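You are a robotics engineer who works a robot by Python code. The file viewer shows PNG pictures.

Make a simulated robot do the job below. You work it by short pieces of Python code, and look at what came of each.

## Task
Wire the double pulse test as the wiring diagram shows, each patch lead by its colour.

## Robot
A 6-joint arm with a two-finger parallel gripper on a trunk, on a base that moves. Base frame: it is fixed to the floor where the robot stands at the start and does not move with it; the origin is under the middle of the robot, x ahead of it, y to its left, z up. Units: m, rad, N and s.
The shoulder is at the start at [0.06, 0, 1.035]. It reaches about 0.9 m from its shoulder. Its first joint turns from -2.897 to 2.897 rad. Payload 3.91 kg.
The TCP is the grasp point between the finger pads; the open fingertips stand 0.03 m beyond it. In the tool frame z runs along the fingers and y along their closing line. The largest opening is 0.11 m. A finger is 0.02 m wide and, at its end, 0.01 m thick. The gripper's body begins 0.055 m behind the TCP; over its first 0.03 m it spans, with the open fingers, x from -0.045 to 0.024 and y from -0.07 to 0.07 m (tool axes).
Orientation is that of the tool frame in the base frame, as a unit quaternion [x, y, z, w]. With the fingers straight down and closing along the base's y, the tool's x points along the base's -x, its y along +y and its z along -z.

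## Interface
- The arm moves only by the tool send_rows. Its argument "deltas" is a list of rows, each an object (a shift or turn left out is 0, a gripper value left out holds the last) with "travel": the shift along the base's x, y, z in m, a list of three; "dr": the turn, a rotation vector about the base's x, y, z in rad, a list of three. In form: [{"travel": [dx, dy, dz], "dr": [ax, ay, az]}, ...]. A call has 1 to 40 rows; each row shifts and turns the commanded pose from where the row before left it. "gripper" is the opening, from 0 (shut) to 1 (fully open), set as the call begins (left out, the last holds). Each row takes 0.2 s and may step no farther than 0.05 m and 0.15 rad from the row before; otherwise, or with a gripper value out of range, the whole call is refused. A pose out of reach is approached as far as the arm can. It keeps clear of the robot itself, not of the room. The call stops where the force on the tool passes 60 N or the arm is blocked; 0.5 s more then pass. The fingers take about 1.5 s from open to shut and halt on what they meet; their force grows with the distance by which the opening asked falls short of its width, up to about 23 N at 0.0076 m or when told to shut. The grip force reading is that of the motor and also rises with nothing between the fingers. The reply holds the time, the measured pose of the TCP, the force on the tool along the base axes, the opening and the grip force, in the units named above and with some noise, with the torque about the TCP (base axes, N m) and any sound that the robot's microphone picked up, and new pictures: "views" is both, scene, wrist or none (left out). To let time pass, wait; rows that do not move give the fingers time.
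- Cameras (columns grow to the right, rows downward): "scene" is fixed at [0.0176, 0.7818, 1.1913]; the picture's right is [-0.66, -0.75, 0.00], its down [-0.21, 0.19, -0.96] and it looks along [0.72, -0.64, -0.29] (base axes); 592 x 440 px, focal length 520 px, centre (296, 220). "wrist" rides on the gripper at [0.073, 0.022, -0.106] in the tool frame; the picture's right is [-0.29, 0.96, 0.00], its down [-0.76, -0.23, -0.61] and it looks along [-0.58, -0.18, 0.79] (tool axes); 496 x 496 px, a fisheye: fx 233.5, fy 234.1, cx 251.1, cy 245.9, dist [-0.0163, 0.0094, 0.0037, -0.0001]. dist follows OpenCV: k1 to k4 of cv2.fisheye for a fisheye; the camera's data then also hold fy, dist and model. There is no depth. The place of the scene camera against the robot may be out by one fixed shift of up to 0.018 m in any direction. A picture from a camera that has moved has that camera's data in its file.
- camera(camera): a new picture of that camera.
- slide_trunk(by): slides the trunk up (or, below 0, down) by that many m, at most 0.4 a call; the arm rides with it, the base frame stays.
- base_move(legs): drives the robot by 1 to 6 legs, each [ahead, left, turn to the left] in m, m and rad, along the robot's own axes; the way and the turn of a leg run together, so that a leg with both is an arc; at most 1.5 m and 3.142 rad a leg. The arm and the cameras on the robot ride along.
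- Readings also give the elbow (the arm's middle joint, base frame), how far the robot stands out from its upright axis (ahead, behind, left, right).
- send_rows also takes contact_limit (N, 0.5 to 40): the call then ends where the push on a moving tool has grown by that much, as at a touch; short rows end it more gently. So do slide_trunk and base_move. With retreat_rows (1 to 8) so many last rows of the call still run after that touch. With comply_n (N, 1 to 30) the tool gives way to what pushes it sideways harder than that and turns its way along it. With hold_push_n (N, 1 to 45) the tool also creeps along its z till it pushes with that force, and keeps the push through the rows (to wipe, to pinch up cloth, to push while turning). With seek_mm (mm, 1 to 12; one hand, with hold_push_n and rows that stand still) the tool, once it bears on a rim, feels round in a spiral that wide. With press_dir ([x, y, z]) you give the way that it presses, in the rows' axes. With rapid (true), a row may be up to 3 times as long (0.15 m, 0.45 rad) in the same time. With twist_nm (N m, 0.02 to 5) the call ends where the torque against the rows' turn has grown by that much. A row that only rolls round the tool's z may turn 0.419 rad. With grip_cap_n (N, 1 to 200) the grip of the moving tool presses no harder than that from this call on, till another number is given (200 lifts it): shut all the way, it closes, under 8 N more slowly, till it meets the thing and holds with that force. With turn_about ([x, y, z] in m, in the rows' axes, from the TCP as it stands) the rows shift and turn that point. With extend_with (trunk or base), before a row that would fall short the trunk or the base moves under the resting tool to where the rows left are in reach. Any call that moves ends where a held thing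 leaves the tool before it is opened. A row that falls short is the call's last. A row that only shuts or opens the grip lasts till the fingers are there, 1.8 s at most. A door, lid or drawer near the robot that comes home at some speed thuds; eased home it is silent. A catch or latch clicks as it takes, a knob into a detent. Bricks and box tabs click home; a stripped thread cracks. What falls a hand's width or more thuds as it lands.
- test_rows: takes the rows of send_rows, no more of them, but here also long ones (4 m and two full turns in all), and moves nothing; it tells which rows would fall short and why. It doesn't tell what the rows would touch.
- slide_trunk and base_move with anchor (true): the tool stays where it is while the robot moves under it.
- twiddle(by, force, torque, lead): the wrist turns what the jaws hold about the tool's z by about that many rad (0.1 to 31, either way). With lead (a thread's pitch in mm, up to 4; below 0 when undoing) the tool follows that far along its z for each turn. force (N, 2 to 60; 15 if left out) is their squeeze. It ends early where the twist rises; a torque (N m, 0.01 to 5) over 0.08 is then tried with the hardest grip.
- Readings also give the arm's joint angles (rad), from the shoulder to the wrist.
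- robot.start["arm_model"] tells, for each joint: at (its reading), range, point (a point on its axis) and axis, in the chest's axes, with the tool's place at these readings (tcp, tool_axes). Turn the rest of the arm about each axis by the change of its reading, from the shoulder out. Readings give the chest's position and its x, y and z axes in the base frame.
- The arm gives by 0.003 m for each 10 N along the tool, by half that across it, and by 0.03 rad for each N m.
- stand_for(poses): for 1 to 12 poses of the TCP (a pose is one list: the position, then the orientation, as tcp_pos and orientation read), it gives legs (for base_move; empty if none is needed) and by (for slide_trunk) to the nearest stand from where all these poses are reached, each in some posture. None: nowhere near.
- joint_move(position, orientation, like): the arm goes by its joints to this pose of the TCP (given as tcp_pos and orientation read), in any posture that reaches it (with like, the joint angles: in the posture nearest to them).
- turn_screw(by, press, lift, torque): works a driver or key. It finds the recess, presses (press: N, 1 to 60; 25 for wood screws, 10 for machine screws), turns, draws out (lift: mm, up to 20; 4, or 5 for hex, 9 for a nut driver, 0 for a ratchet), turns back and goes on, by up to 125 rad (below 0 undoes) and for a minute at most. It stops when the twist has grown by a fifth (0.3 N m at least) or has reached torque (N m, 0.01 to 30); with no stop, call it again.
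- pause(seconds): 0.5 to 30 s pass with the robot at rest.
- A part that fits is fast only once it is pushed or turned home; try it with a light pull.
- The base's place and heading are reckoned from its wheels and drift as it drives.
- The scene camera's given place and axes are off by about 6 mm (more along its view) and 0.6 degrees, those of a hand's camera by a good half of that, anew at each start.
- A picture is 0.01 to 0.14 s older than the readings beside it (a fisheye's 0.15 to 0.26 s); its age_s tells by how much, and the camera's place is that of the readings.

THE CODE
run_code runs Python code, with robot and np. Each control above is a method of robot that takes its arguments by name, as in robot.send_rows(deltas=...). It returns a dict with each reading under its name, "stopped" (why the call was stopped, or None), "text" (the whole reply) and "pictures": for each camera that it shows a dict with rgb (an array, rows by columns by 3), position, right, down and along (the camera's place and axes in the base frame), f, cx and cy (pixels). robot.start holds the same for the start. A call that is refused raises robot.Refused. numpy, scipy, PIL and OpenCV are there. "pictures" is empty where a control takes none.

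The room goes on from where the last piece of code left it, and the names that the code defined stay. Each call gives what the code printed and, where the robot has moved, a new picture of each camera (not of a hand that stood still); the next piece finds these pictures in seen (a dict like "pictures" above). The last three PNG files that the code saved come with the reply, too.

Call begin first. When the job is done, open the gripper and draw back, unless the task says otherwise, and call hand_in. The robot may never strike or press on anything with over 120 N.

Request:
begin()

```text
The code runs in /workdir/runs/start0.
time_s: 0.0
tcp_pos: [0.3555, 0.1788, 1.1832]
orientation: [-0.001, 1.0, -0.001, 0.0]
contact_force: [0.7, 0.0, -0.2]
torque: [0.0, 0.01, -0.01]
opening: 0.1099
grip_force: 0.0
joint angles: [-0.541, 0.103, 0.0, 1.412, 0.0, 1.627, 0.541]
elbow: [0.0663, 0.0034, 1.4035]
trunk travel left (down, up): [-0.475, 0.115]
robot x, y, heading: [0.002, -0.0006, 0.005]
stands out: [0.409, 0.296, 0.296, 0.296]
chest position: [0.0006, 0.0005, 1.0347]
chest axes: [[1.0, 0.0, -0.0002], [0.0, 1.0, -0.0007], [0.0002, 0.0007, 1.0]]
at 0 s; pictures: scene, wrist
```

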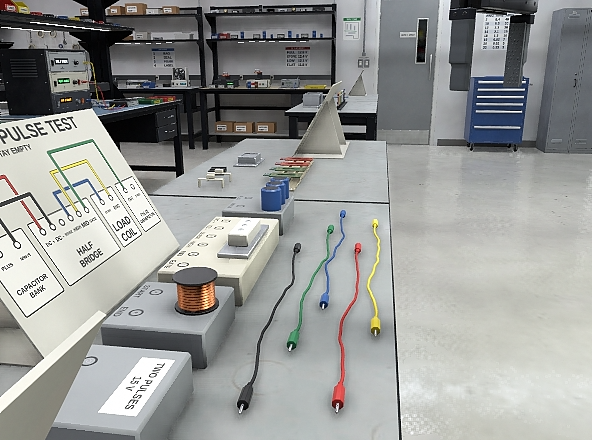

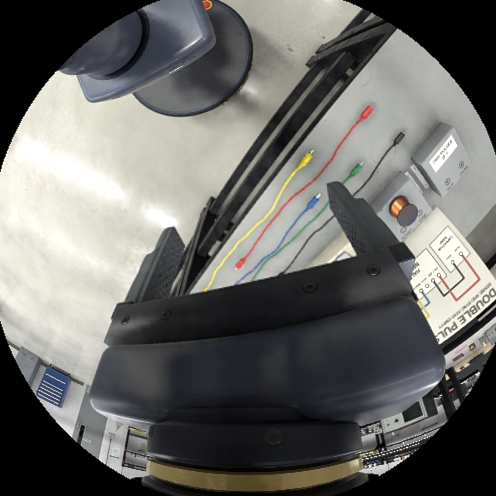

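```python
from PIL import Image
import cv2, json
print({k:(v if k!='pictures' else None) for k,v in robot.start.items()})
for n,p in robot.start['pictures'].items():
    print(n,{k:v for k,v in p.items() if k!='rgb'})
def save(p,name,box=None,s=2):
    im=Image.fromarray(p['rgb'])
    if box: im=im.crop(box)
    im=im.resize((int(im.width*s),int(im.height*s)),Image.LANCZOS); im.save(name)
P=robot.start['pictures']
save(P['scene'],'a.png',None,2.5); save(P['wrist'],'b.png',None,2.5)
```

```text
{'stopped': None, 'text': 'time_s: 0.0\ntcp_pos: [0.3555, 0.1788, 1.1832]\norientation: [-0.001, 1.0, -0.001, 0.0]\ncontact_force: [0.7, 0.0, -0.2]\ntorque: [0.0, 0.01, -0.01]\nopening: 0.1099\ngrip_force: 0.0\njoint angles: [-0.541, 0.103, 0.0, 1.412, 0.0, 1.627, 0.541]\nelbow: [0.0663, 0.0034, 1.4035]\ntrunk travel left (down, up): [-0.475, 0.115]\nrobot x, y, heading: [0.002, -0.0006, 0.005]\nstands out: [0.409, 0.296, 0.296, 0.296]\nchest position: [0.0006, 0.0005, 1.0347]\nchest axes: [[1.0, 0.0, -0.0002], [0.0, 1.0, -0.0007], [0.0002, 0.0007, 1.0]]', 'time_s': 0.0, 'tcp_pos': [0.3555, 0.1788, 1.1832], 'orientation': [-0.001, 1.0, -0.001, 0.0], 'contact_force': [0.7, 0.0, -0.2], 'torque': [0.0, 0.01, -0.01], 'opening': 0.1099, 'grip_force': 0.0, 'joint angles': [-0.541, 0.103, 0.0, 1.412, 0.0, 1.627, 0.541], 'elbow': [0.0663, 0.0034, 1.4035], 'trunk travel left (down, up)': [-0.475, 0.115], 'robot x, y, heading': [0.002, -0.0006, 0.005], 'stands out': [0.409, 0.296, 0.296, 0.296], 'chest position': [0.0006, 0.0005, 1.0347], 'chest axes': [[1.0, 0.0, -0.0002], [0.0, 1.0, -0.0007], [0.0002, 0.0007, 1.0]], 'pictures': None, 'arm_model': {'at': [-0.54105, 0.10332, 0.0, 1.41197, 0.0, 1.62612, 0.54105], 'range': [[-2.86234, 2.86234], [-1.46608, 2.05949], [0.0, 0.0], [0.03491, 2.6529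], [-2.86234, 2.86234], [-2.00713, 2.00713], [-3.00197, 3.00197]], 'point': [[0.0598, -0.0006, -0.1655], [0.0598, -0.0008, 0.0002], [0.0694, 0.005, 0.1088], [0.0664, 0.0029, 0.3653], [0.1598, 0.0591, 0.3414], [0.3553, 0.1766, 0.3541], [0.3554, 0.1766, 0.2841]], 'axis': [[0.0002, 0.0007, -1.0], [-0.515, 0.8572, 0.0005], [0.0, 0.0, 0.0], [-0.515, 0.8572, 0.0005], [0.8558, 0.5142, 0.0559], [-0.515, 0.8572, 0.0005], [0.0003, 0.0007, -1.0]], 'slides': [False, False, False, False, False, False, False], 'tcp': [0.3554, 0.1767, 0.1491], 'tool_axes': [[-1.0, 0.0, -0.0003], [0.0, 1.0, 0.0007], [0.0003, 0.0007, -1.0]]}}
scene {'position': array([0.0176, 0.7818, 1.1913]), 'right': array([-0.6648, -0.747 ,  0.    ]), 'down': array([-0.2143,  0.1907, -0.958 ]), 'along': array([ 0.7156, -0.6369, -0.2868]), 'f': 519.5, 'cx': 296.0, 'cy': 220.0, 'age_s': 0.057}
wrist {'position': array([0.2841, 0.2015, 1.2874]), 'right': array([2.905e-01, 9.569e-01, 1.000e-04]), 'down': array([ 0.7608, -0.231 ,  0.6065]), 'along': array([ 0.5803, -0.1761, -0.7951]), 'f': 233.5, 'cx': 251.1, 'cy': 245.9, 'fy': 234.1, 'dist': array([-0.0163,  0.0094,  0.0037, -0.0001]), 'model': 'fisheye', 'age_s': 0.233}
at 0 s; pictures: a.png, b.png
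```

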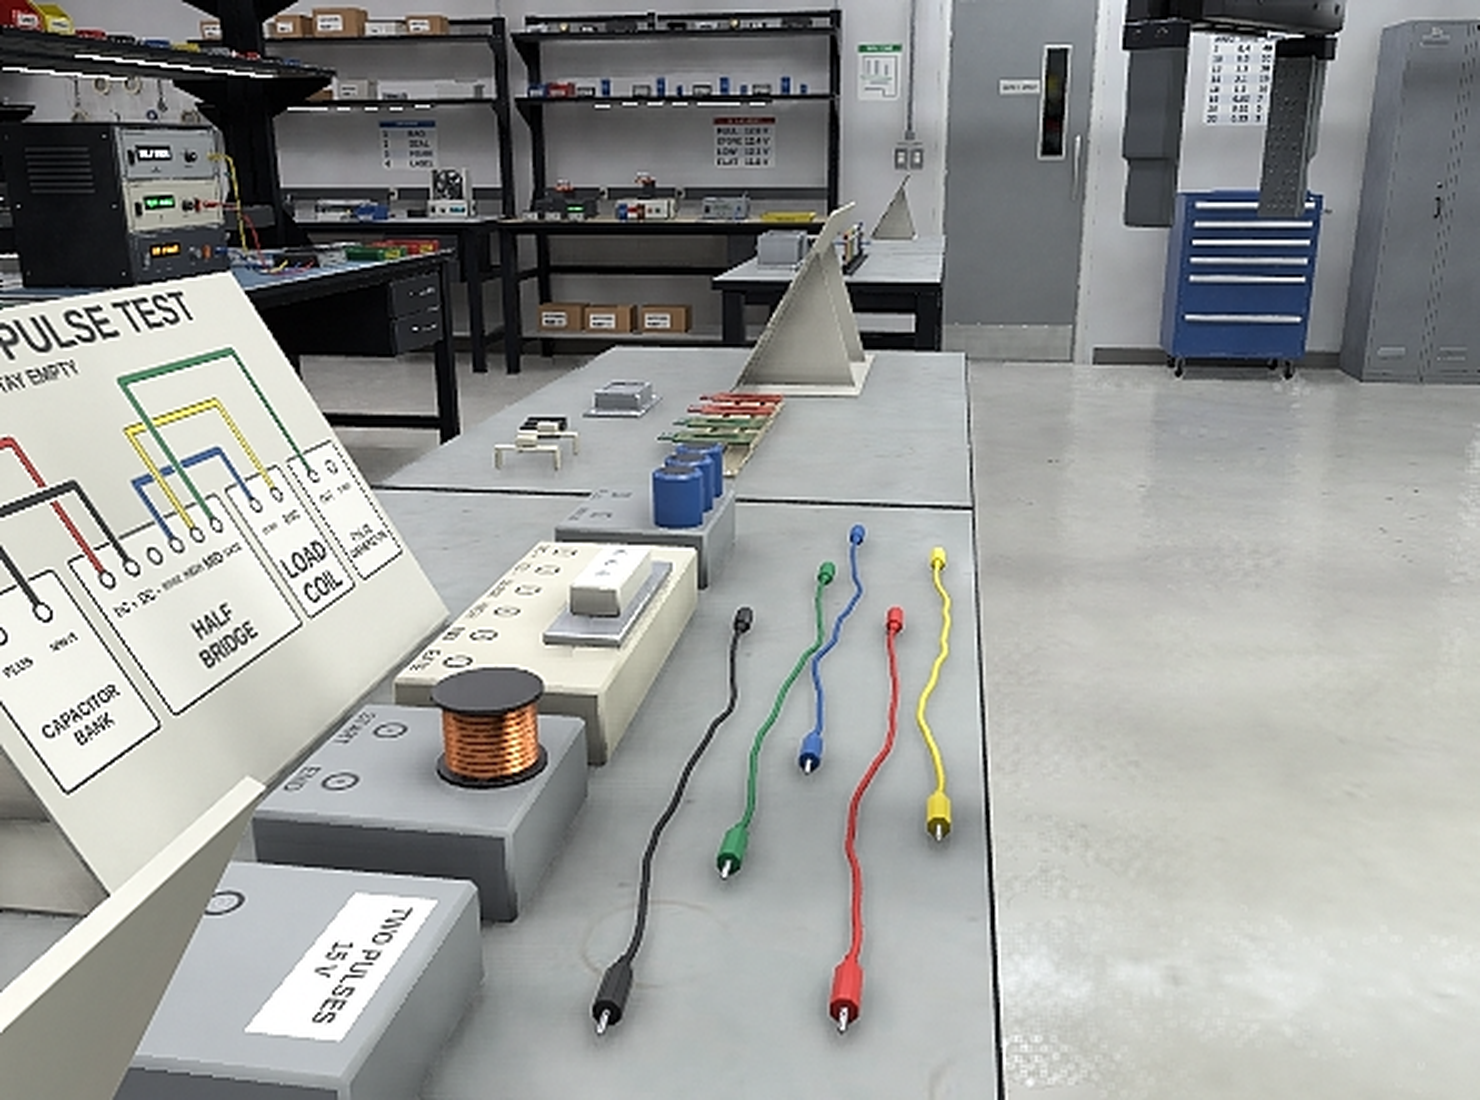

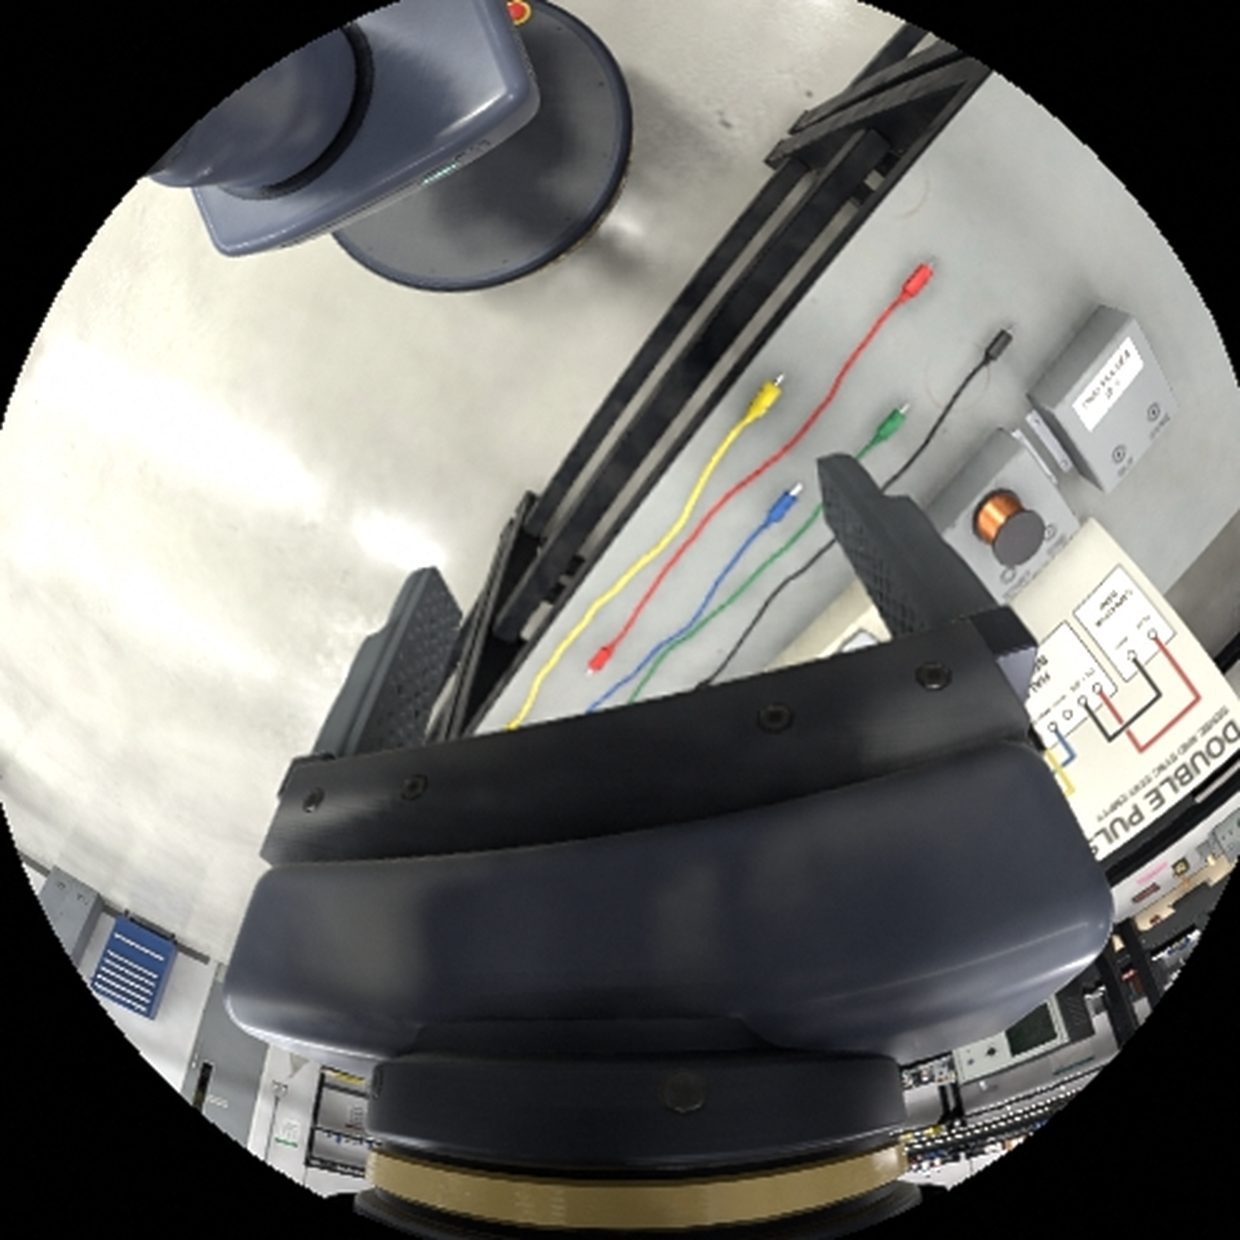

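```python
from scipy.spatial.transform import Rotation as Rot
np.set_printoptions(precision=4,suppress=True,linewidth=150)
def ray(p,u,v):
    if p.get('model')=='fisheye':
        x=(u-p['cx'])/p['f']; y=(v-p['cy'])/p['fy']; td=np.hypot(x,y); th=td; k=p['dist']
        for _ in range(20): th=td/(1+k[0]*th**2+k[1]*th**4+k[2]*th**6+k[3]*th**8)
        s=np.sin(th)/max(td,1e-9); d=np.array([x*s,y*s,np.cos(th)])
    else:
        d=np.array([(u-p['cx'])/p['f'],(v-p['cy'])/p['f'],1.])
    w=d[0]*np.array(p['right'])+d[1]*np.array(p['down'])+d[2]*np.array(p['along'])
    return np.array(p['position']),w/np.linalg.norm(w)
def proj(p,X):
    X=np.asarray(X,float); D=X-np.array(p['position'])
    x=D@np.array(p['right']); y=D@np.array(p['down']); z=D@np.array(p['along'])
    if p.get('model')=='fisheye':
        r=np.hypot(x,y); th=np.arctan2(r,z); k=p['dist']
        td=th*(1+k[0]*th**2+k[1]*th**4+k[2]*th**6+k[3]*th**8)
        s=td/np.maximum(r,1e-12)
        return np.stack([p['cx']+p['f']*x*s,p['cy']+p['fy']*y*s],-1)
    return np.stack([p['cx']+p['f']*x/z,p['cy']+p['f']*y/z],-1)
def tri(obs):
    A=np.zeros((3,3));b=np.zeros(3);rs=[]
    for p,u,v in obs:
        o,d=ray(p,u,v);M=np.eye(3)-np.outer(d,d);A+=M;b+=M@o;rs.append((o,M))
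    X=np.linalg.solve(A,b)
    return X,np.array([np.linalg.norm(M@(X-o)) for o,M in rs])
def onz(p,u,v,z):
    o,d=ray(p,u,v); return o+d*(z-o[2])/d[2]
S0,W0=P['scene'],P['wrist']
for n,a,b in [('red',(846,990),(917,281)),('black',(612,990),(998,345)),('green',(732,848),(890,424)),('blue',(812,748),(782,506)),('yel',(938,812),(765,398)),('red2',(895,618),(601,658)),('end',(340,780),(1050,531)),('start',(390,731),(1008,575)),('coil',(488,690),(1016,538))]:
    print(n,*tri([(S0,a[0]/2.5-.5,a[1]/2.5-.5),(W0,b[0]/2.5-.5,b[1]/2.5-.5)]))
```

```text
red [0.3611 0.4145 0.8369] [0.001 0.001]
black [0.4283 0.4914 0.8355] [0.0021 0.0021]
green [0.4816 0.3735 0.84  ] [0.0017 0.0017]
blue [0.5319 0.2645 0.8466] [0.0013 0.0013]
yel [0.432  0.2674 0.845 ] [0.0009 0.0009]
red2 [0.6439 0.0641 0.8539] [0.0013 0.0013]
end [0.6054 0.5303 0.8823] [0.0057 0.0057]
start [0.6452 0.4823 0.882 ] [0.0052 0.0052]
coil [0.5725 0.4598 0.9229] [0.0059 0.0059]
at 0 s; pictures: none, as the robot has not moved
```

```python
e1=onz(S0,1003/2.5,1090/2.5,0.83); e2=onz(S0,973/2.5,510/2.5,0.83)
print(e1,e2); t=(e1-e2);t/=np.linalg.norm(t); n=np.array([t[1],-t[0],0]); print(t,n,np.arctan2(n[1],n[0]),n@e1)
for nm,uv,z in [('gen',(222,903),.872),('end',(340,780),.872),('start',(390,731),.872),('gate',(457,662),.872),('dc+',(563,551),.872),('cap',(600,500),.872),('blue2',(857,535),.837),('yel2',(938,558),.837),('board bl',(110,895),.83),('board br',(450,620),.83),('near board',(260,790),1.0)]:
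    X=onz(S0,uv[0]/2.5,uv[1]/2.5,z); print(nm,X,round(X@n,3),round(X@t,3))
print(robot.start['arm_model'])
```

```text
[0.277 0.408 0.83 ] [ 0.8643 -0.309   0.83  ]
[-0.6337  0.7736  0.    ] [0.7736 0.6337 0.    ] 0.6862828974321877 0.47279927296354296
gen [0.5559 0.6142 0.872 ] 0.819 0.123
end [0.6349 0.5208 0.872 ] 0.821 0.001
start [0.6746 0.4711 0.872 ] 0.82 -0.063
gate [0.7454 0.3862 0.872 ] 0.821 -0.174
dc+ [0.9127 0.1878 0.872 ] 0.825 -0.433
cap [1.034  0.0616 0.872 ] 0.839 -0.608
blue2 [ 0.8633 -0.1259  0.837 ] 0.588 -0.644
yel2 [ 0.7595 -0.1256  0.837 ] 0.508 -0.578
board bl [0.6725 0.6324 0.83  ] 0.921 0.063
board br [0.9277 0.2909 0.83  ] 0.902 -0.363
near board [0.3977 0.6475 1.    ] 0.718 0.249
{'at': [-0.54105, 0.10332, 0.0, 1.41197, 0.0, 1.62612, 0.54105], 'range': [[-2.86234, 2.86234], [-1.46608, 2.05949], [0.0, 0.0], [0.03491, 2.6529], [-2.86234, 2.86234], [-2.00713, 2.00713], [-3.00197, 3.00197]], 'point': [[0.0598, -0.0006, -0.1655], [0.0598, -0.0008, 0.0002], [0.0694, 0.005, 0.1088], [0.0664, 0.0029, 0.3653], [0.1598, 0.0591, 0.3414], [0.3553, 0.1766, 0.3541], [0.3554, 0.1766, 0.2841]], 'axis': [[0.0002, 0.0007, -1.0], [-0.515, 0.8572, 0.0005], [0.0, 0.0, 0.0], [-0.515, 0.8572, 0.0005], [0.8558, 0.5142, 0.0559], [-0.515, 0.8572, 0.0005], [0.0003, 0.0007, -1.0]], 'slides': [False, False, False, False, False, False, False], 'tcp': [0.3554, 0.1767, 0.1491], 'tool_axes': [[-1.0, 0.0, -0.0003], [0.0, 1.0, 0.0007], [0.0003, 0.0007, -1.0]]}
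at 0 s; pictures: none, as the robot has not moved
```

```python
r=robot.base_move(legs=[[0,0,0.681],[0,-0.22,0],[0.08,0,0]])
print(r['text']); print({k:v for k,v in r['pictures']['scene'].items() if k!='rgb'})
```

```text
time_s: 4.5
tcp_pos: [0.3669, 0.2393, 1.1836]
orientation: [-0.33, 0.944, -0.001, -0.001]
contact_force: [0.7, 0.2, 0.6]
torque: [0.02, -0.03, 0.02]
opening: 0.1099
grip_force: 0.2
joint angles: [-0.541, 0.105, 0.0, 1.41, 0.0, 1.627, 0.541]
elbow: [0.2483, -0.0805, 1.3994]
trunk travel left (down, up): [-0.475, 0.115]
robot x, y, heading: [0.198, -0.1232, 0.667]
stands out: [0.409, 0.296, 0.296, 0.296]
chest position: [0.1986, -0.1221, 1.034]
chest axes: [[0.7837, 0.6212, -0.0003], [-0.6212, 0.7837, -0.0007], [-0.0003, 0.0007, 1.0]]
{'position': array([0.0176, 0.7818, 1.1913]), 'right': array([-0.6648, -0.747 ,  0.    ]), 'down': array([-0.2143,  0.1907, -0.958 ]), 'along': array([ 0.7156, -0.6369, -0.2868]), 'f': 519.5, 'cx': 296.0, 'cy': 220.0, 'age_s': 0.051}
at 5 s; pictures: scene, wrist
```

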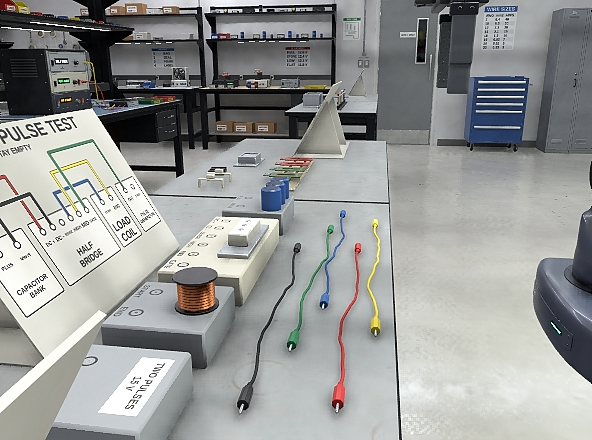

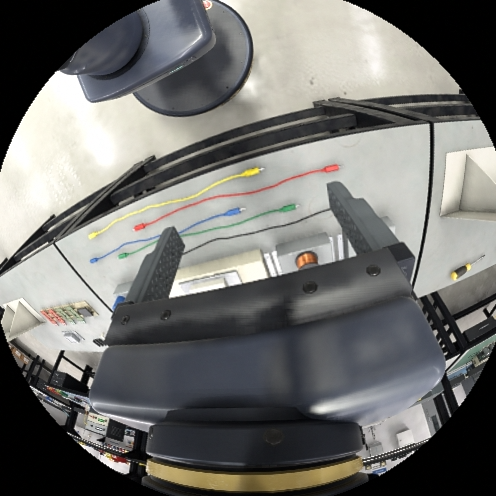

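```python
TH=0.6863
RB=Rot.from_euler('z',TH).as_matrix()   # bench->base
def toB(p):
    q=dict(p)
    for k in ('position','right','down','along'): q[k]=RB.T@np.array(p[k],float)
    return q
last=r
def upd(r):
    global last
    if 'tcp_pos' in r: last=r
    return r
def pose(r=None):
    r=r or last
    return RB.T@np.array(r['tcp_pos']), RB.T@Rot.from_quat(r['orientation']).as_matrix()
def force(r=None):
    r=r or last
    return RB.T@np.array(r['contact_force'])
def ori(z,x):
    z=np.array(z,float);z/=np.linalg.norm(z);x=np.array(x,float);x-=z*(x@z);x/=np.linalg.norm(x)
    return np.column_stack([x,np.cross(z,x),z])
def mkrows(p0,R0,p1,R1,step=0.03,astep=0.1):
    d=RB@(np.array(p1)-p0); w=RB@Rot.from_matrix(R1@R0.T).as_rotvec()
    k=int(max(1,np.ceil(np.linalg.norm(d)/step),np.ceil(np.linalg.norm(w)/astep)))
    return [{'travel':(d/k).tolist(),'dr':(w/k).tolist()} for _ in range(k)]
def st(r=None,tag=''):
    r=r or last; p,R=pose(r)
    print(tag,'p',p,'z',R[:,2].round(3),'x',R[:,0].round(3),'F',force(r).round(1),'open',r['opening'],'gf',r['grip_force'],'q',np.round(r['joint angles'],2),'STOP:' +str(r['stopped']) if r['stopped'] else '')
def go(p=None,R=None,step=0.03,astep=0.1,quiet=False,**kw):
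    p0,R0=pose(); p=p0 if p is None else np.array(p,float); R=R0 if R is None else R
    rows=mkrows(p0,R0,p,R,step,astep)
    for i in range(0,len(rows),40):
        r=upd(robot.send_rows(deltas=rows[i:i+40],**kw))
        if r['stopped']: break
    if not quiet or r['stopped']: st(r)
    return r
def test(*poses):
    p0,R0=pose(); rows=[]
    for p,R in poses:
        rows+=mkrows(p0,R0,p,R,5,5); p0,R0=np.array(p,float),R
    r=robot.test_rows(deltas=rows); print(r['text']); return r
def cam(n='wrist'):
    r=robot.camera(camera=n); q=toB(r['pictures'][n]); q['tcp']=pose(); return q
st()
R1=ori([0,0,-1],[-1,0,0])
R2=ori([-0.4,0,-1],[-1,0,0])
test(([0.62,-0.15,1.12],R1))
test(([0.62,-0.15,1.12],R2))
```

```text
p [ 0.4355 -0.0474  1.1836] z [-0.003 -0.001 -1.   ] x [-1.     0.014  0.003] F [ 0.7 -0.3  0.6] open 0.1099 gf 0.2 q [-0.54  0.1   0.    1.41  0.    1.63  0.54] 
every row is in reach
every row is in reach
at 5 s; pictures: scene, wrist
```

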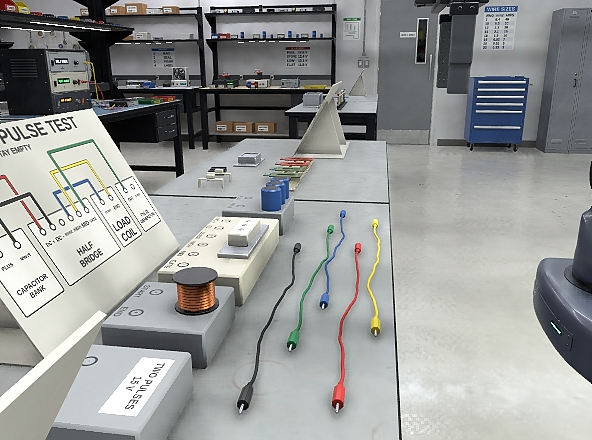

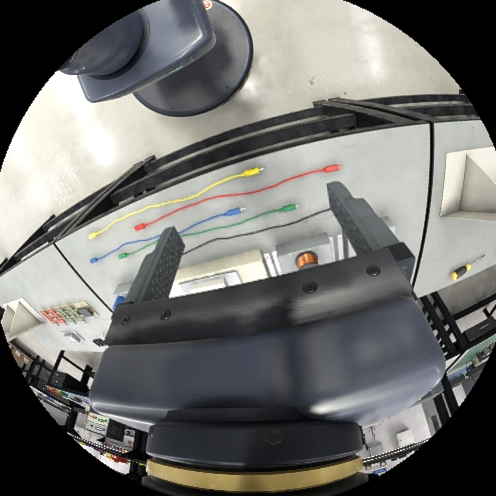

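```python
go([0.74,-0.16,1.08],ori([1,0,-0.8],[-1,0,0]))
V=[cam()]; save(V[0],'a.png',(60,0,460,330),3.5)
```

```text
p [ 0.7401 -0.1625  1.0818] z [ 0.781 -0.002 -0.625] x [-0.625 -0.    -0.781] F [-0.5  0.3 -0.5] open 0.1099 gf 0.1 q [-0.15  0.5   0.    1.47 -0.36  0.3   0.43]
at 8 s; pictures: scene, wrist, a.png
```

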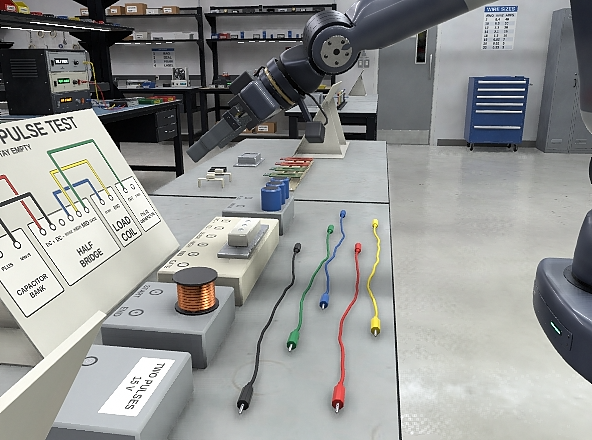

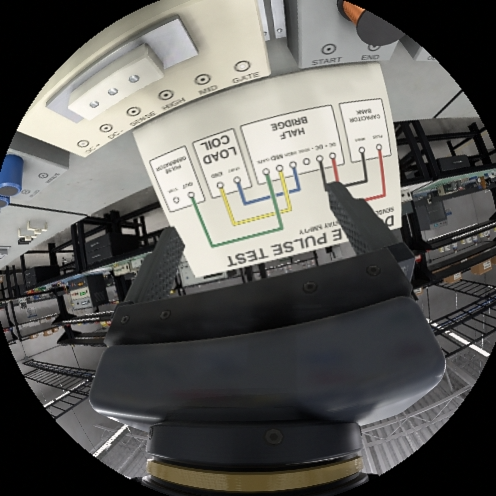

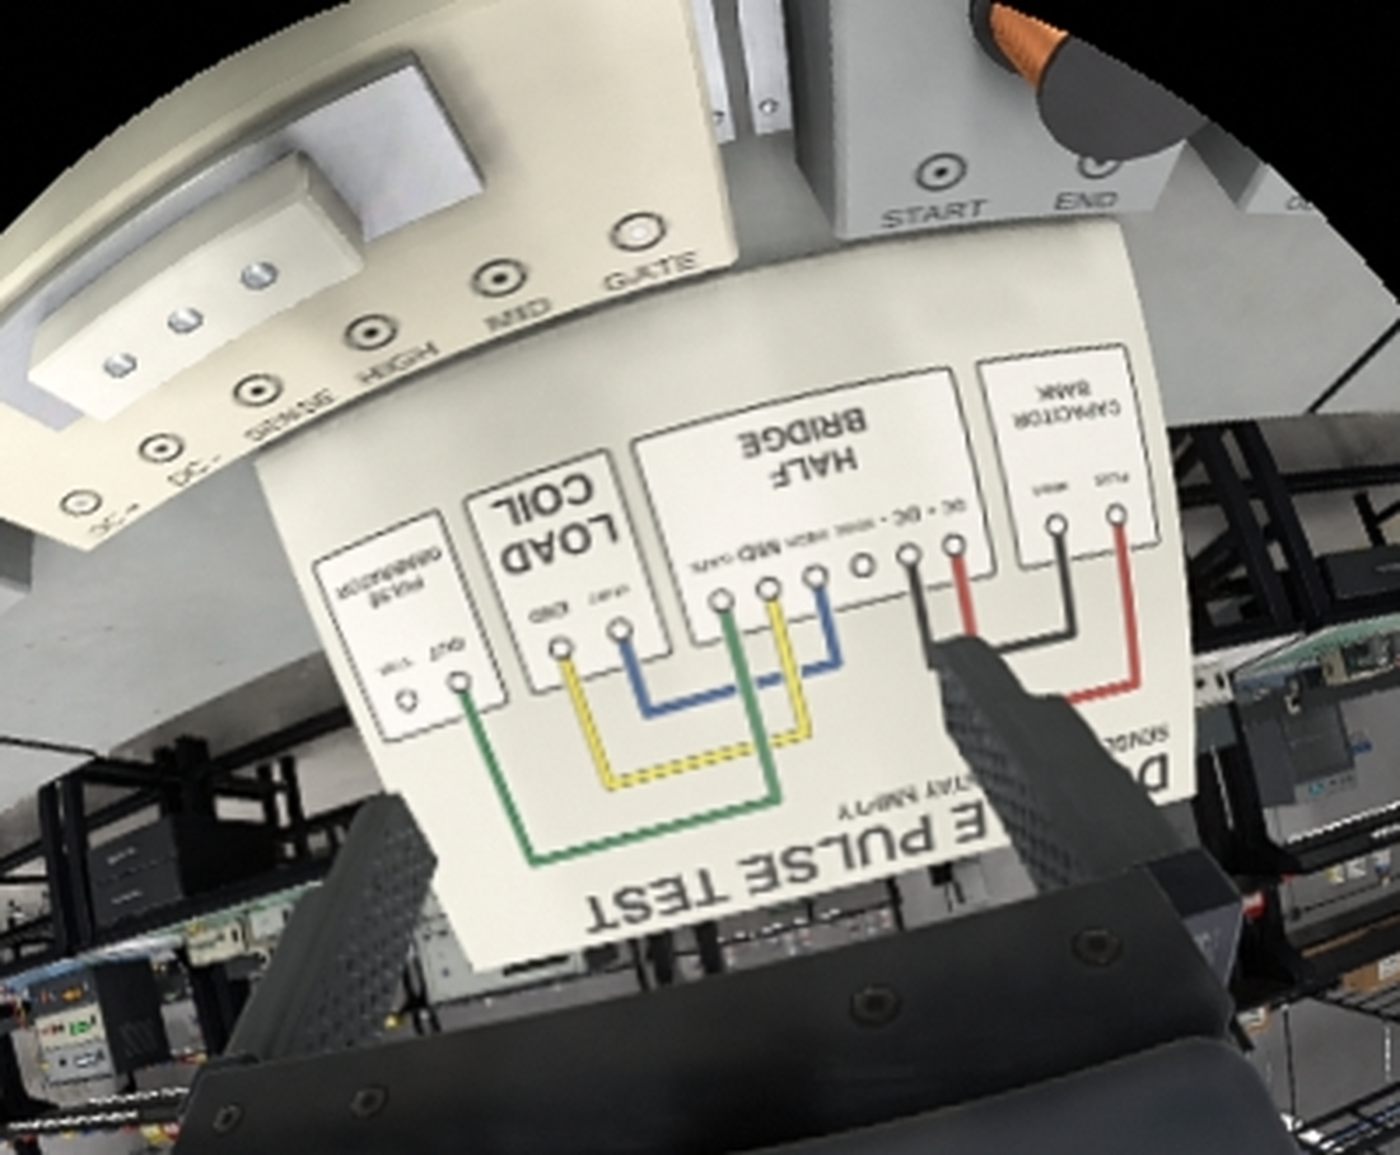

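```python
Sx=cam('scene'); save(Sx,'c.png',(170,20,400,180),6)
def view(p,along,up,fov=0.9,N=1000):
    a=np.array(along,float);a/=np.linalg.norm(a);r_=np.cross(a,up);r_/=np.linalg.norm(r_);d=np.cross(a,r_)
    g=np.linspace(-1,1,N)*np.tan(fov/2);X,Y=np.meshgrid(g,g)
    D=a+X[...,None]*r_+Y[...,None]*d
    uv=proj(p,p['position']+D).astype(np.float32)
    return cv2.remap(p['rgb'],uv[...,0],uv[...,1],cv2.INTER_CUBIC)
def top(p,z,nr,tr,res=0.0005):
    # image up = +n, image left = +t
    ns=np.arange(nr[1],nr[0],-res); ts=np.arange(tr[1],tr[0],-res); T,N=np.meshgrid(ts,ns)
    uv=proj(p,np.stack([N,T,np.full_like(N,z)],-1)).astype(np.float32)
    return cv2.remap(p['rgb'],uv[...,0],uv[...,1],cv2.INTER_CUBIC)
def sv(a,name): Image.fromarray(a).save(name)
go([0.86,-0.15,1.09],ori([1,0,-0.55],[-1,0,0]))
V.append(cam()); sv(view(V[-1],[1,0,-0.5],[0,0,1],1.7,1300),'a.png')
```

```text
p [ 0.8591 -0.1488  1.0882] z [ 0.877  0.    -0.48 ] x [-0.48   0.001 -0.877] F [-0.   0.9  0. ] open 0.1099 gf 0.1 q [-0.15  0.78  0.    1.09 -0.52  0.24  0.57]
at 9 s; pictures: scene, wrist, c.png, a.png
```

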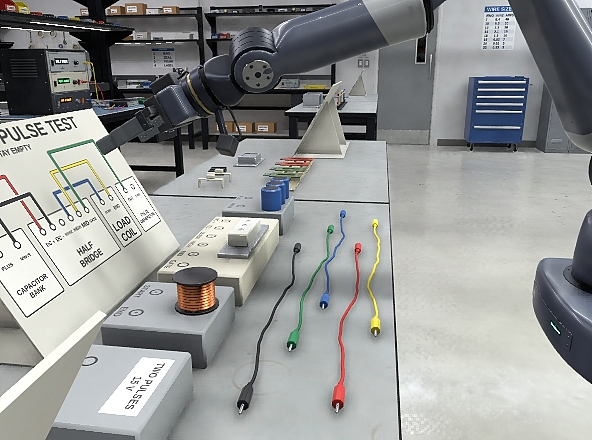

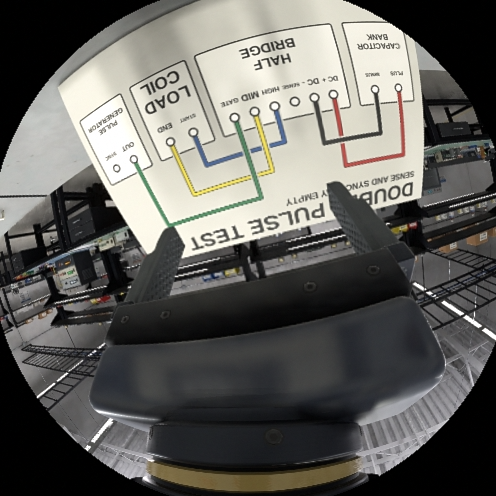

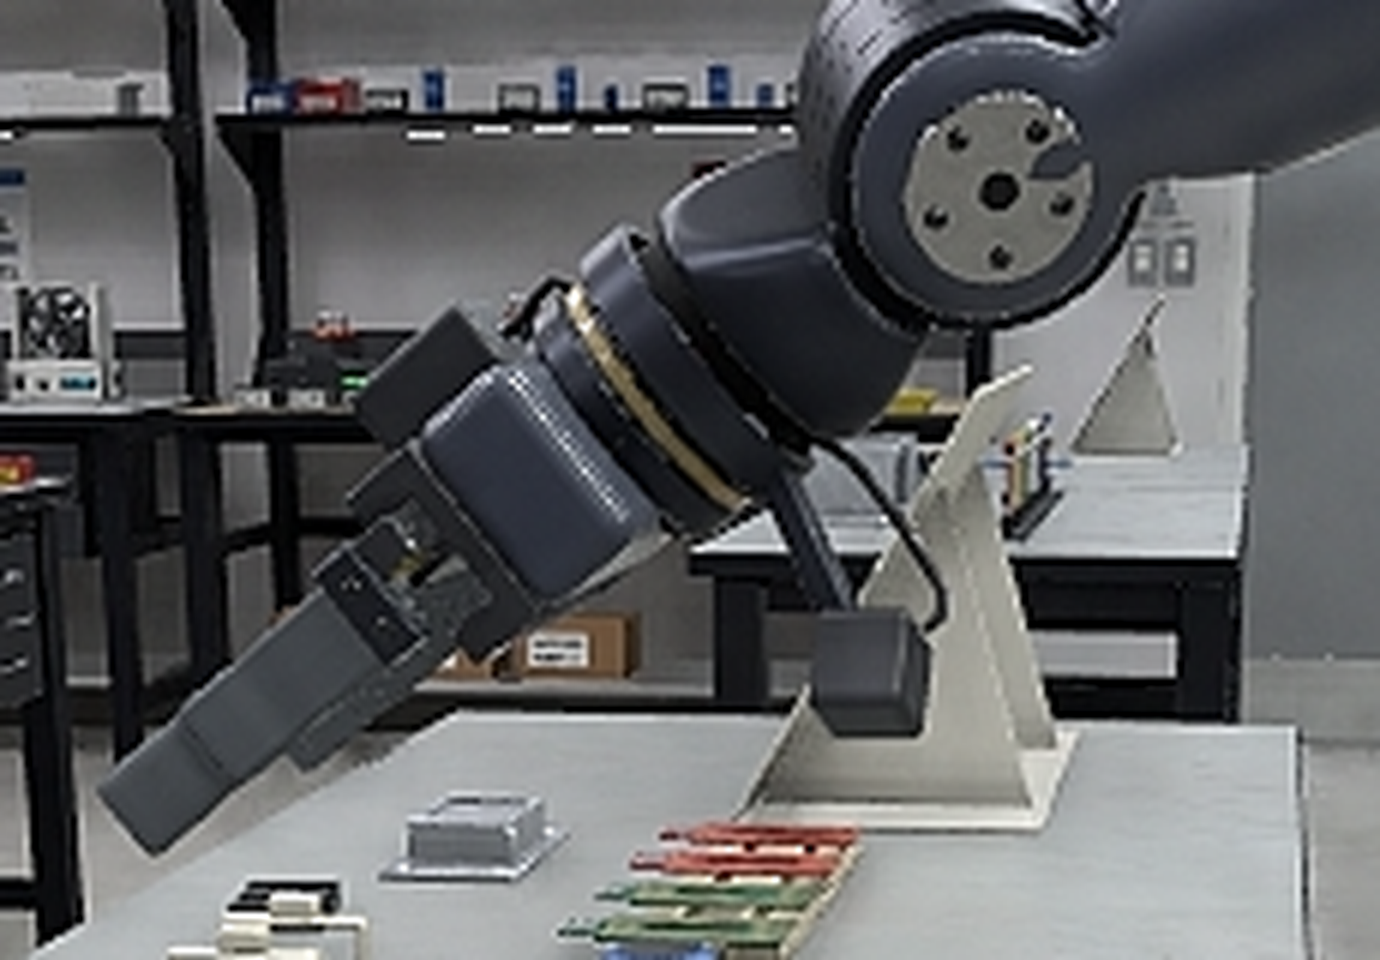

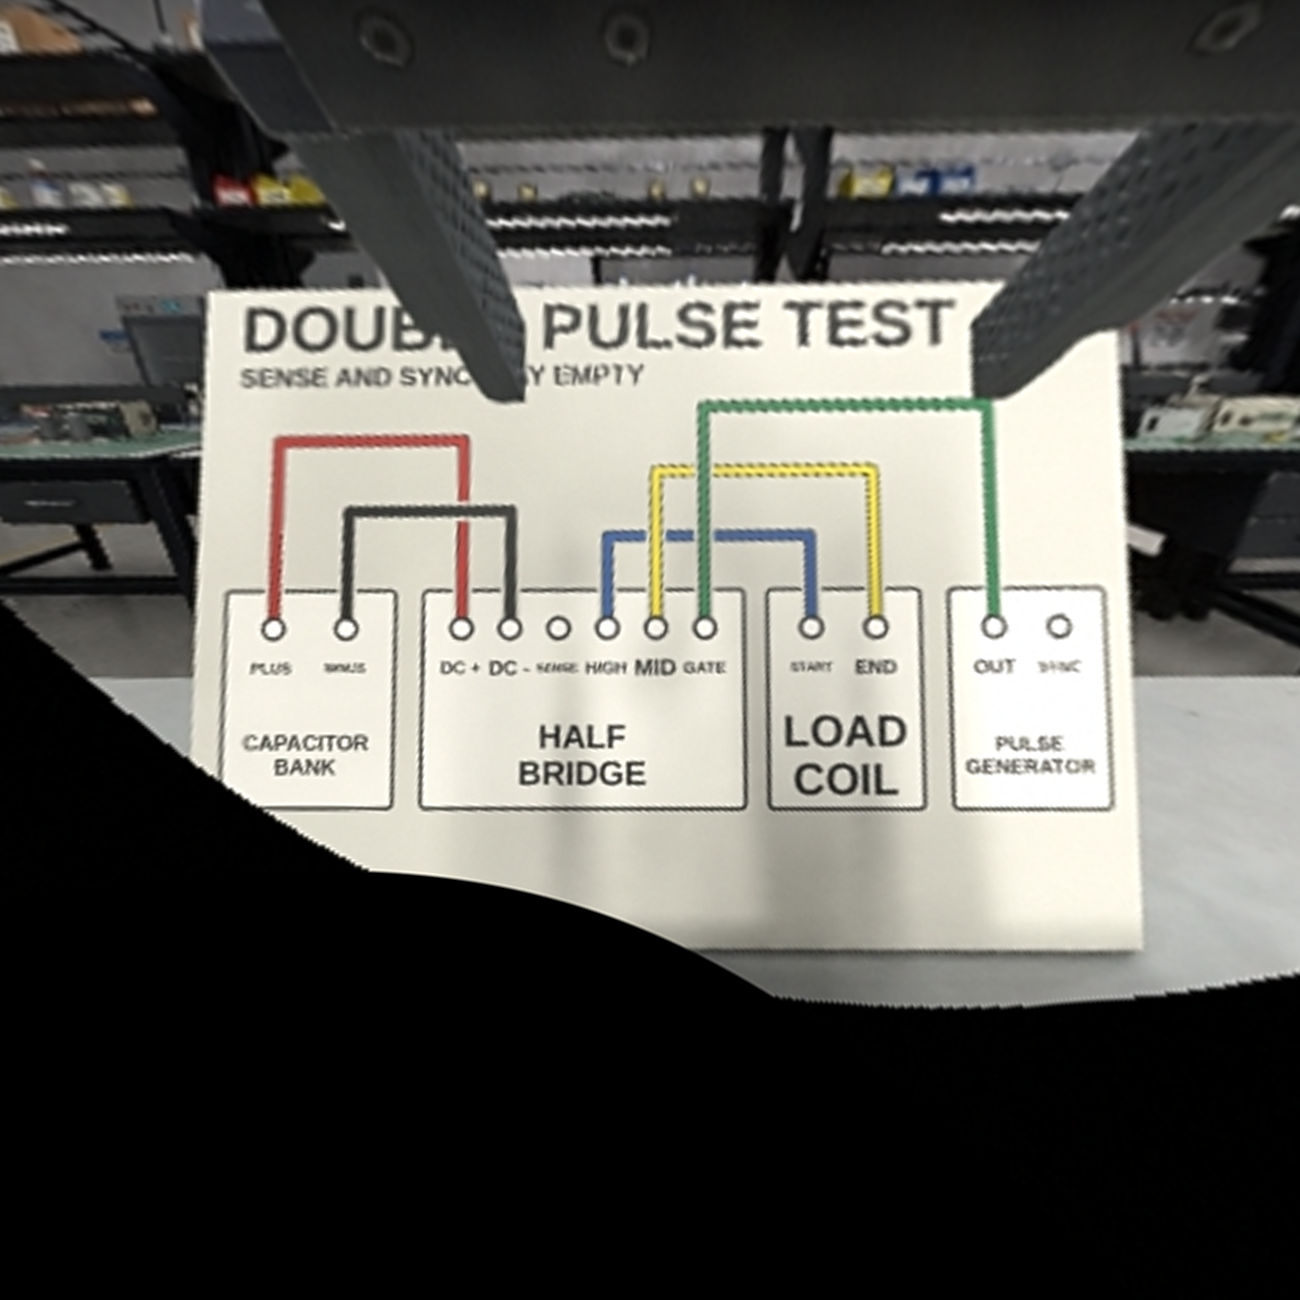

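```python
Rs=ori([0.35,0,-1],[-1,0,0])
go([0.78,-0.15,1.05],Rs)
SV=[]
for t_ in [0.10,-0.03,-0.2,-0.36,-0.55]:
    go([0.82,t_,1.0],Rs); robot.pause(seconds=0.5); SV.append(cam())
ims=[top(v,0.872,(0.66,0.92),(v['position'][1]-0.2,v['position'][1]+0.2),0.0005) for v in SV]
ims=[cv2.resize(i,(800,520)) for i in ims]
sv(np.vstack([np.hstack(ims[0:2]),np.hstack(ims[2:4]),np.hstack([ims[4],ims[4]*0])]),'a.png')
```

```text
p [ 0.7808 -0.1505  1.0504] z [ 0.331  0.    -0.944] x [-0.944  0.004 -0.331] F [ 0.3 -0.5 -0.6] open 0.1099 gf 0.1 q [-0.14  0.82  0.    0.84 -0.04  1.14  0.14] 
 p [0.8146 0.0812 1.0029] z [ 0.329 -0.001 -0.944] x [-0.944  0.004 -0.329] F [-0.4 -0.2  0.6] open 0.1099 gf 0.0 q [-0.48  1.32  0.    0.02 -0.15  1.49  0.45] 
 p [ 0.8203 -0.0309  1.    ] z [ 0.333  0.006 -0.943] x [-0.943 -0.004 -0.333] F [ 0.1 -0.2  0.5] open 0.1099 gf 0.0 q [-0.32  1.08  0.    0.51 -0.1   1.22  0.31] 
 p [ 0.8199 -0.1999  0.9998] z [ 0.329  0.002 -0.944] x [-0.944 -0.001 -0.329] F [-0.7 -1.1 -0.5] open 0.1099 gf 0.0 q [-0.05  0.98  0.    0.72 -0.01  1.11  0.04] 
 p [ 0.8192 -0.3607  0.9995] z [ 0.331 -0.005 -0.944] x [-0.944 -0.002 -0.331] F [0.7 0.2 0.4] open 0.1099 gf 0.0 q [ 0.2   1.03  0.    0.62  0.08  1.16 -0.24] 
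 p [ 0.8173 -0.5203  0.9993] z [ 0.339 -0.004 -0.941] x [-0.941 -0.002 -0.339] F [ 0.5 -0.2  0. ] open 0.1099 gf 0.0 q [ 0.44  1.31  0.    0.07  0.15  1.45 -0.45]
at 23 s; pictures: scene, wrist, a.png
```

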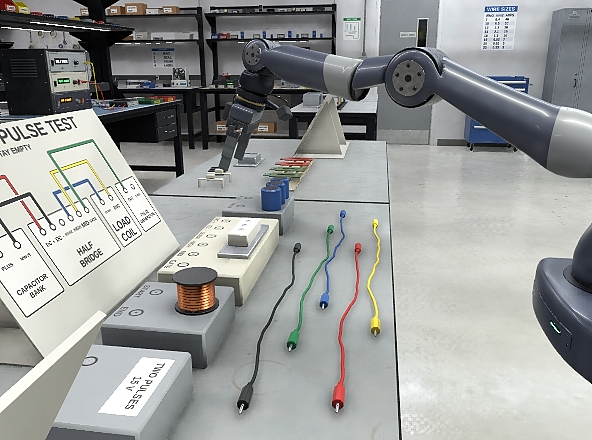

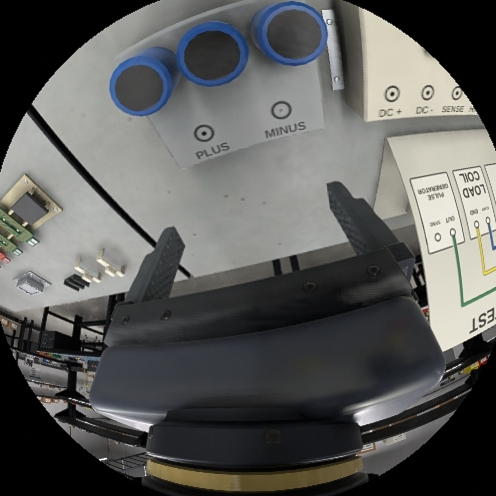

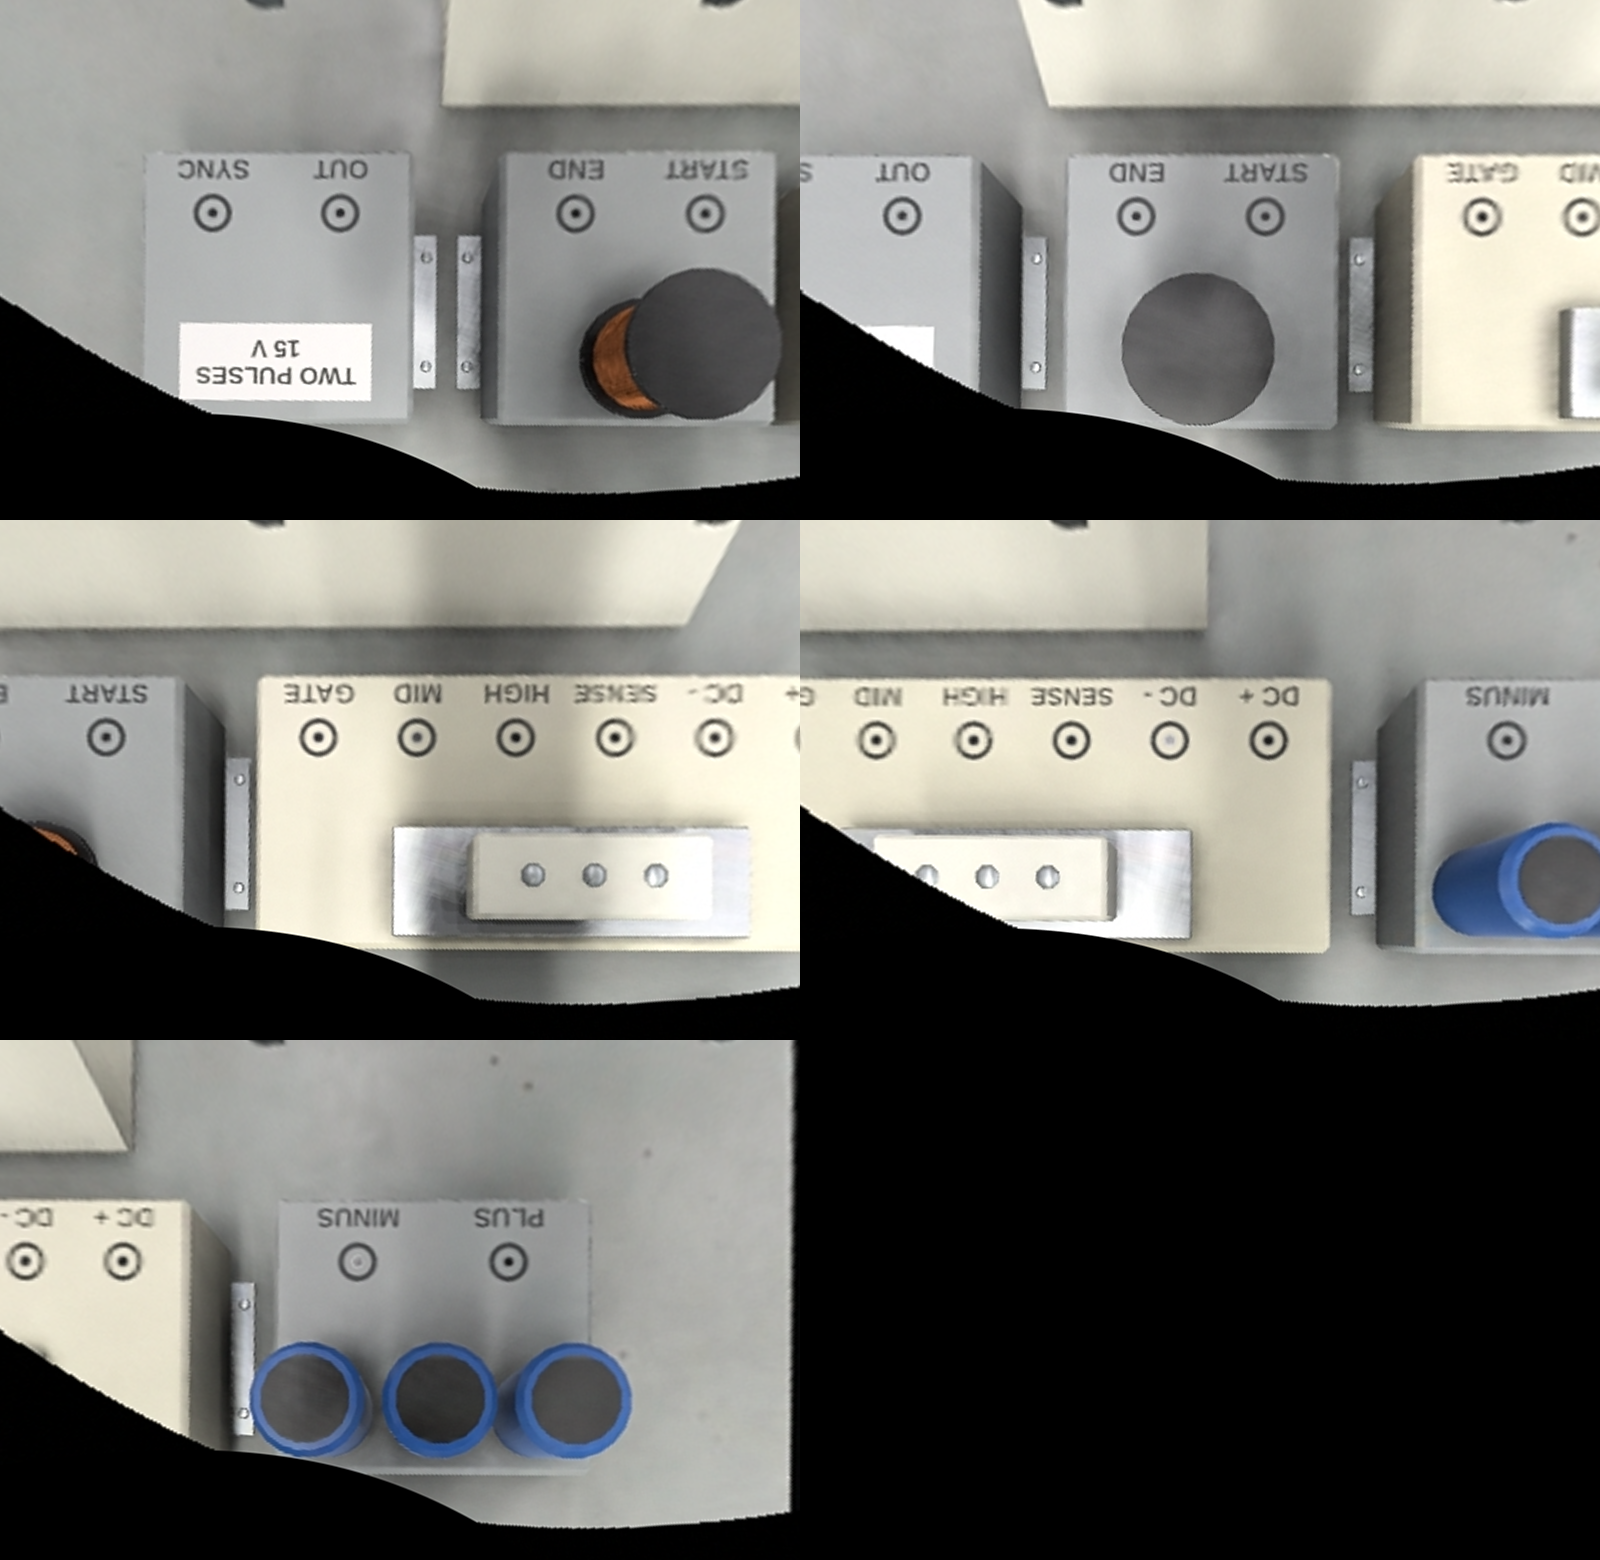

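```python
def px2(i,x,y):
    v=SV[i]; x=x-(i%2)*800; y=y-(i//2)*520
    return proj(v,[0.92-y*0.0005, v['position'][1]+0.2-x*0.0005,0.872])
ob={'SYNC':[(0,212,213)],'OUT':[(0,340,213),(1,902,216)],'END':[(0,575,213),(1,1136,216)],'START':[(0,705,213),(1,1265,216),(2,106,737)],'GATE':[(1,1482,217),(2,318,737)],'MID':[(1,1582,217),(2,417,737),(3,876,740)],'HIGH':[(2,516,737),(3,973,740)],'SENSE':[(2,615,737),(3,1071,740)],'DC-':[(2,714,737),(3,1169,740),(4,25,1261)],'DC+':[(3,1268,740),(4,122,1261)],'MINUS':[(3,1507,740),(4,357,1262)],'PLUS':[(4,508,1262)],
'coiltop':[(0,705,343),(1,1197,349)],'captop':[(3,1560,880),(4,306,1398)],'screw':[(2,594,875),(3,987,876)],'flange':[(0,426,258),(1,1036,258)]}
for k,o in ob.items():
    if len(o)>1: print(k,*tri([(SV[i],*px2(i,x,y)) for i,x,y in o]))
```

```text
OUT [0.8074 0.1316 0.883 ] [0.0006 0.0006]
END [0.8072 0.0207 0.8834] [0.0006 0.0006]
START [ 0.8059 -0.0394  0.8854] [0.0009 0.0006 0.0007]
GATE [ 0.8036 -0.1389  0.8887] [0. 0.]
MID [ 0.8041 -0.1855  0.8867] [0.0009 0.0013 0.0012]
HIGH [ 0.8046 -0.2307  0.8851] [0.0007 0.0007]
SENSE [ 0.8045 -0.2767  0.8854] [0.0007 0.0007]
DC- [ 0.8042 -0.3227  0.8851] [0.0011 0.0004 0.0008]
DC+ [ 0.8035 -0.3687  0.8853] [0.0003 0.0003]
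MINUS [ 0.8023 -0.4788  0.8872] [0.0005 0.0005]
coiltop [ 0.7381 -0.0084  0.9268] [0.0007 0.0007]
captop [ 0.7329 -0.4652  0.9303] [0. 0.]
screw [ 0.7367 -0.253   0.9147] [0.0003 0.0003]
flange [0.8054 0.0879 0.834 ] [0.0002 0.0002]
at 23 s; pictures: none, as the robot has not moved
```

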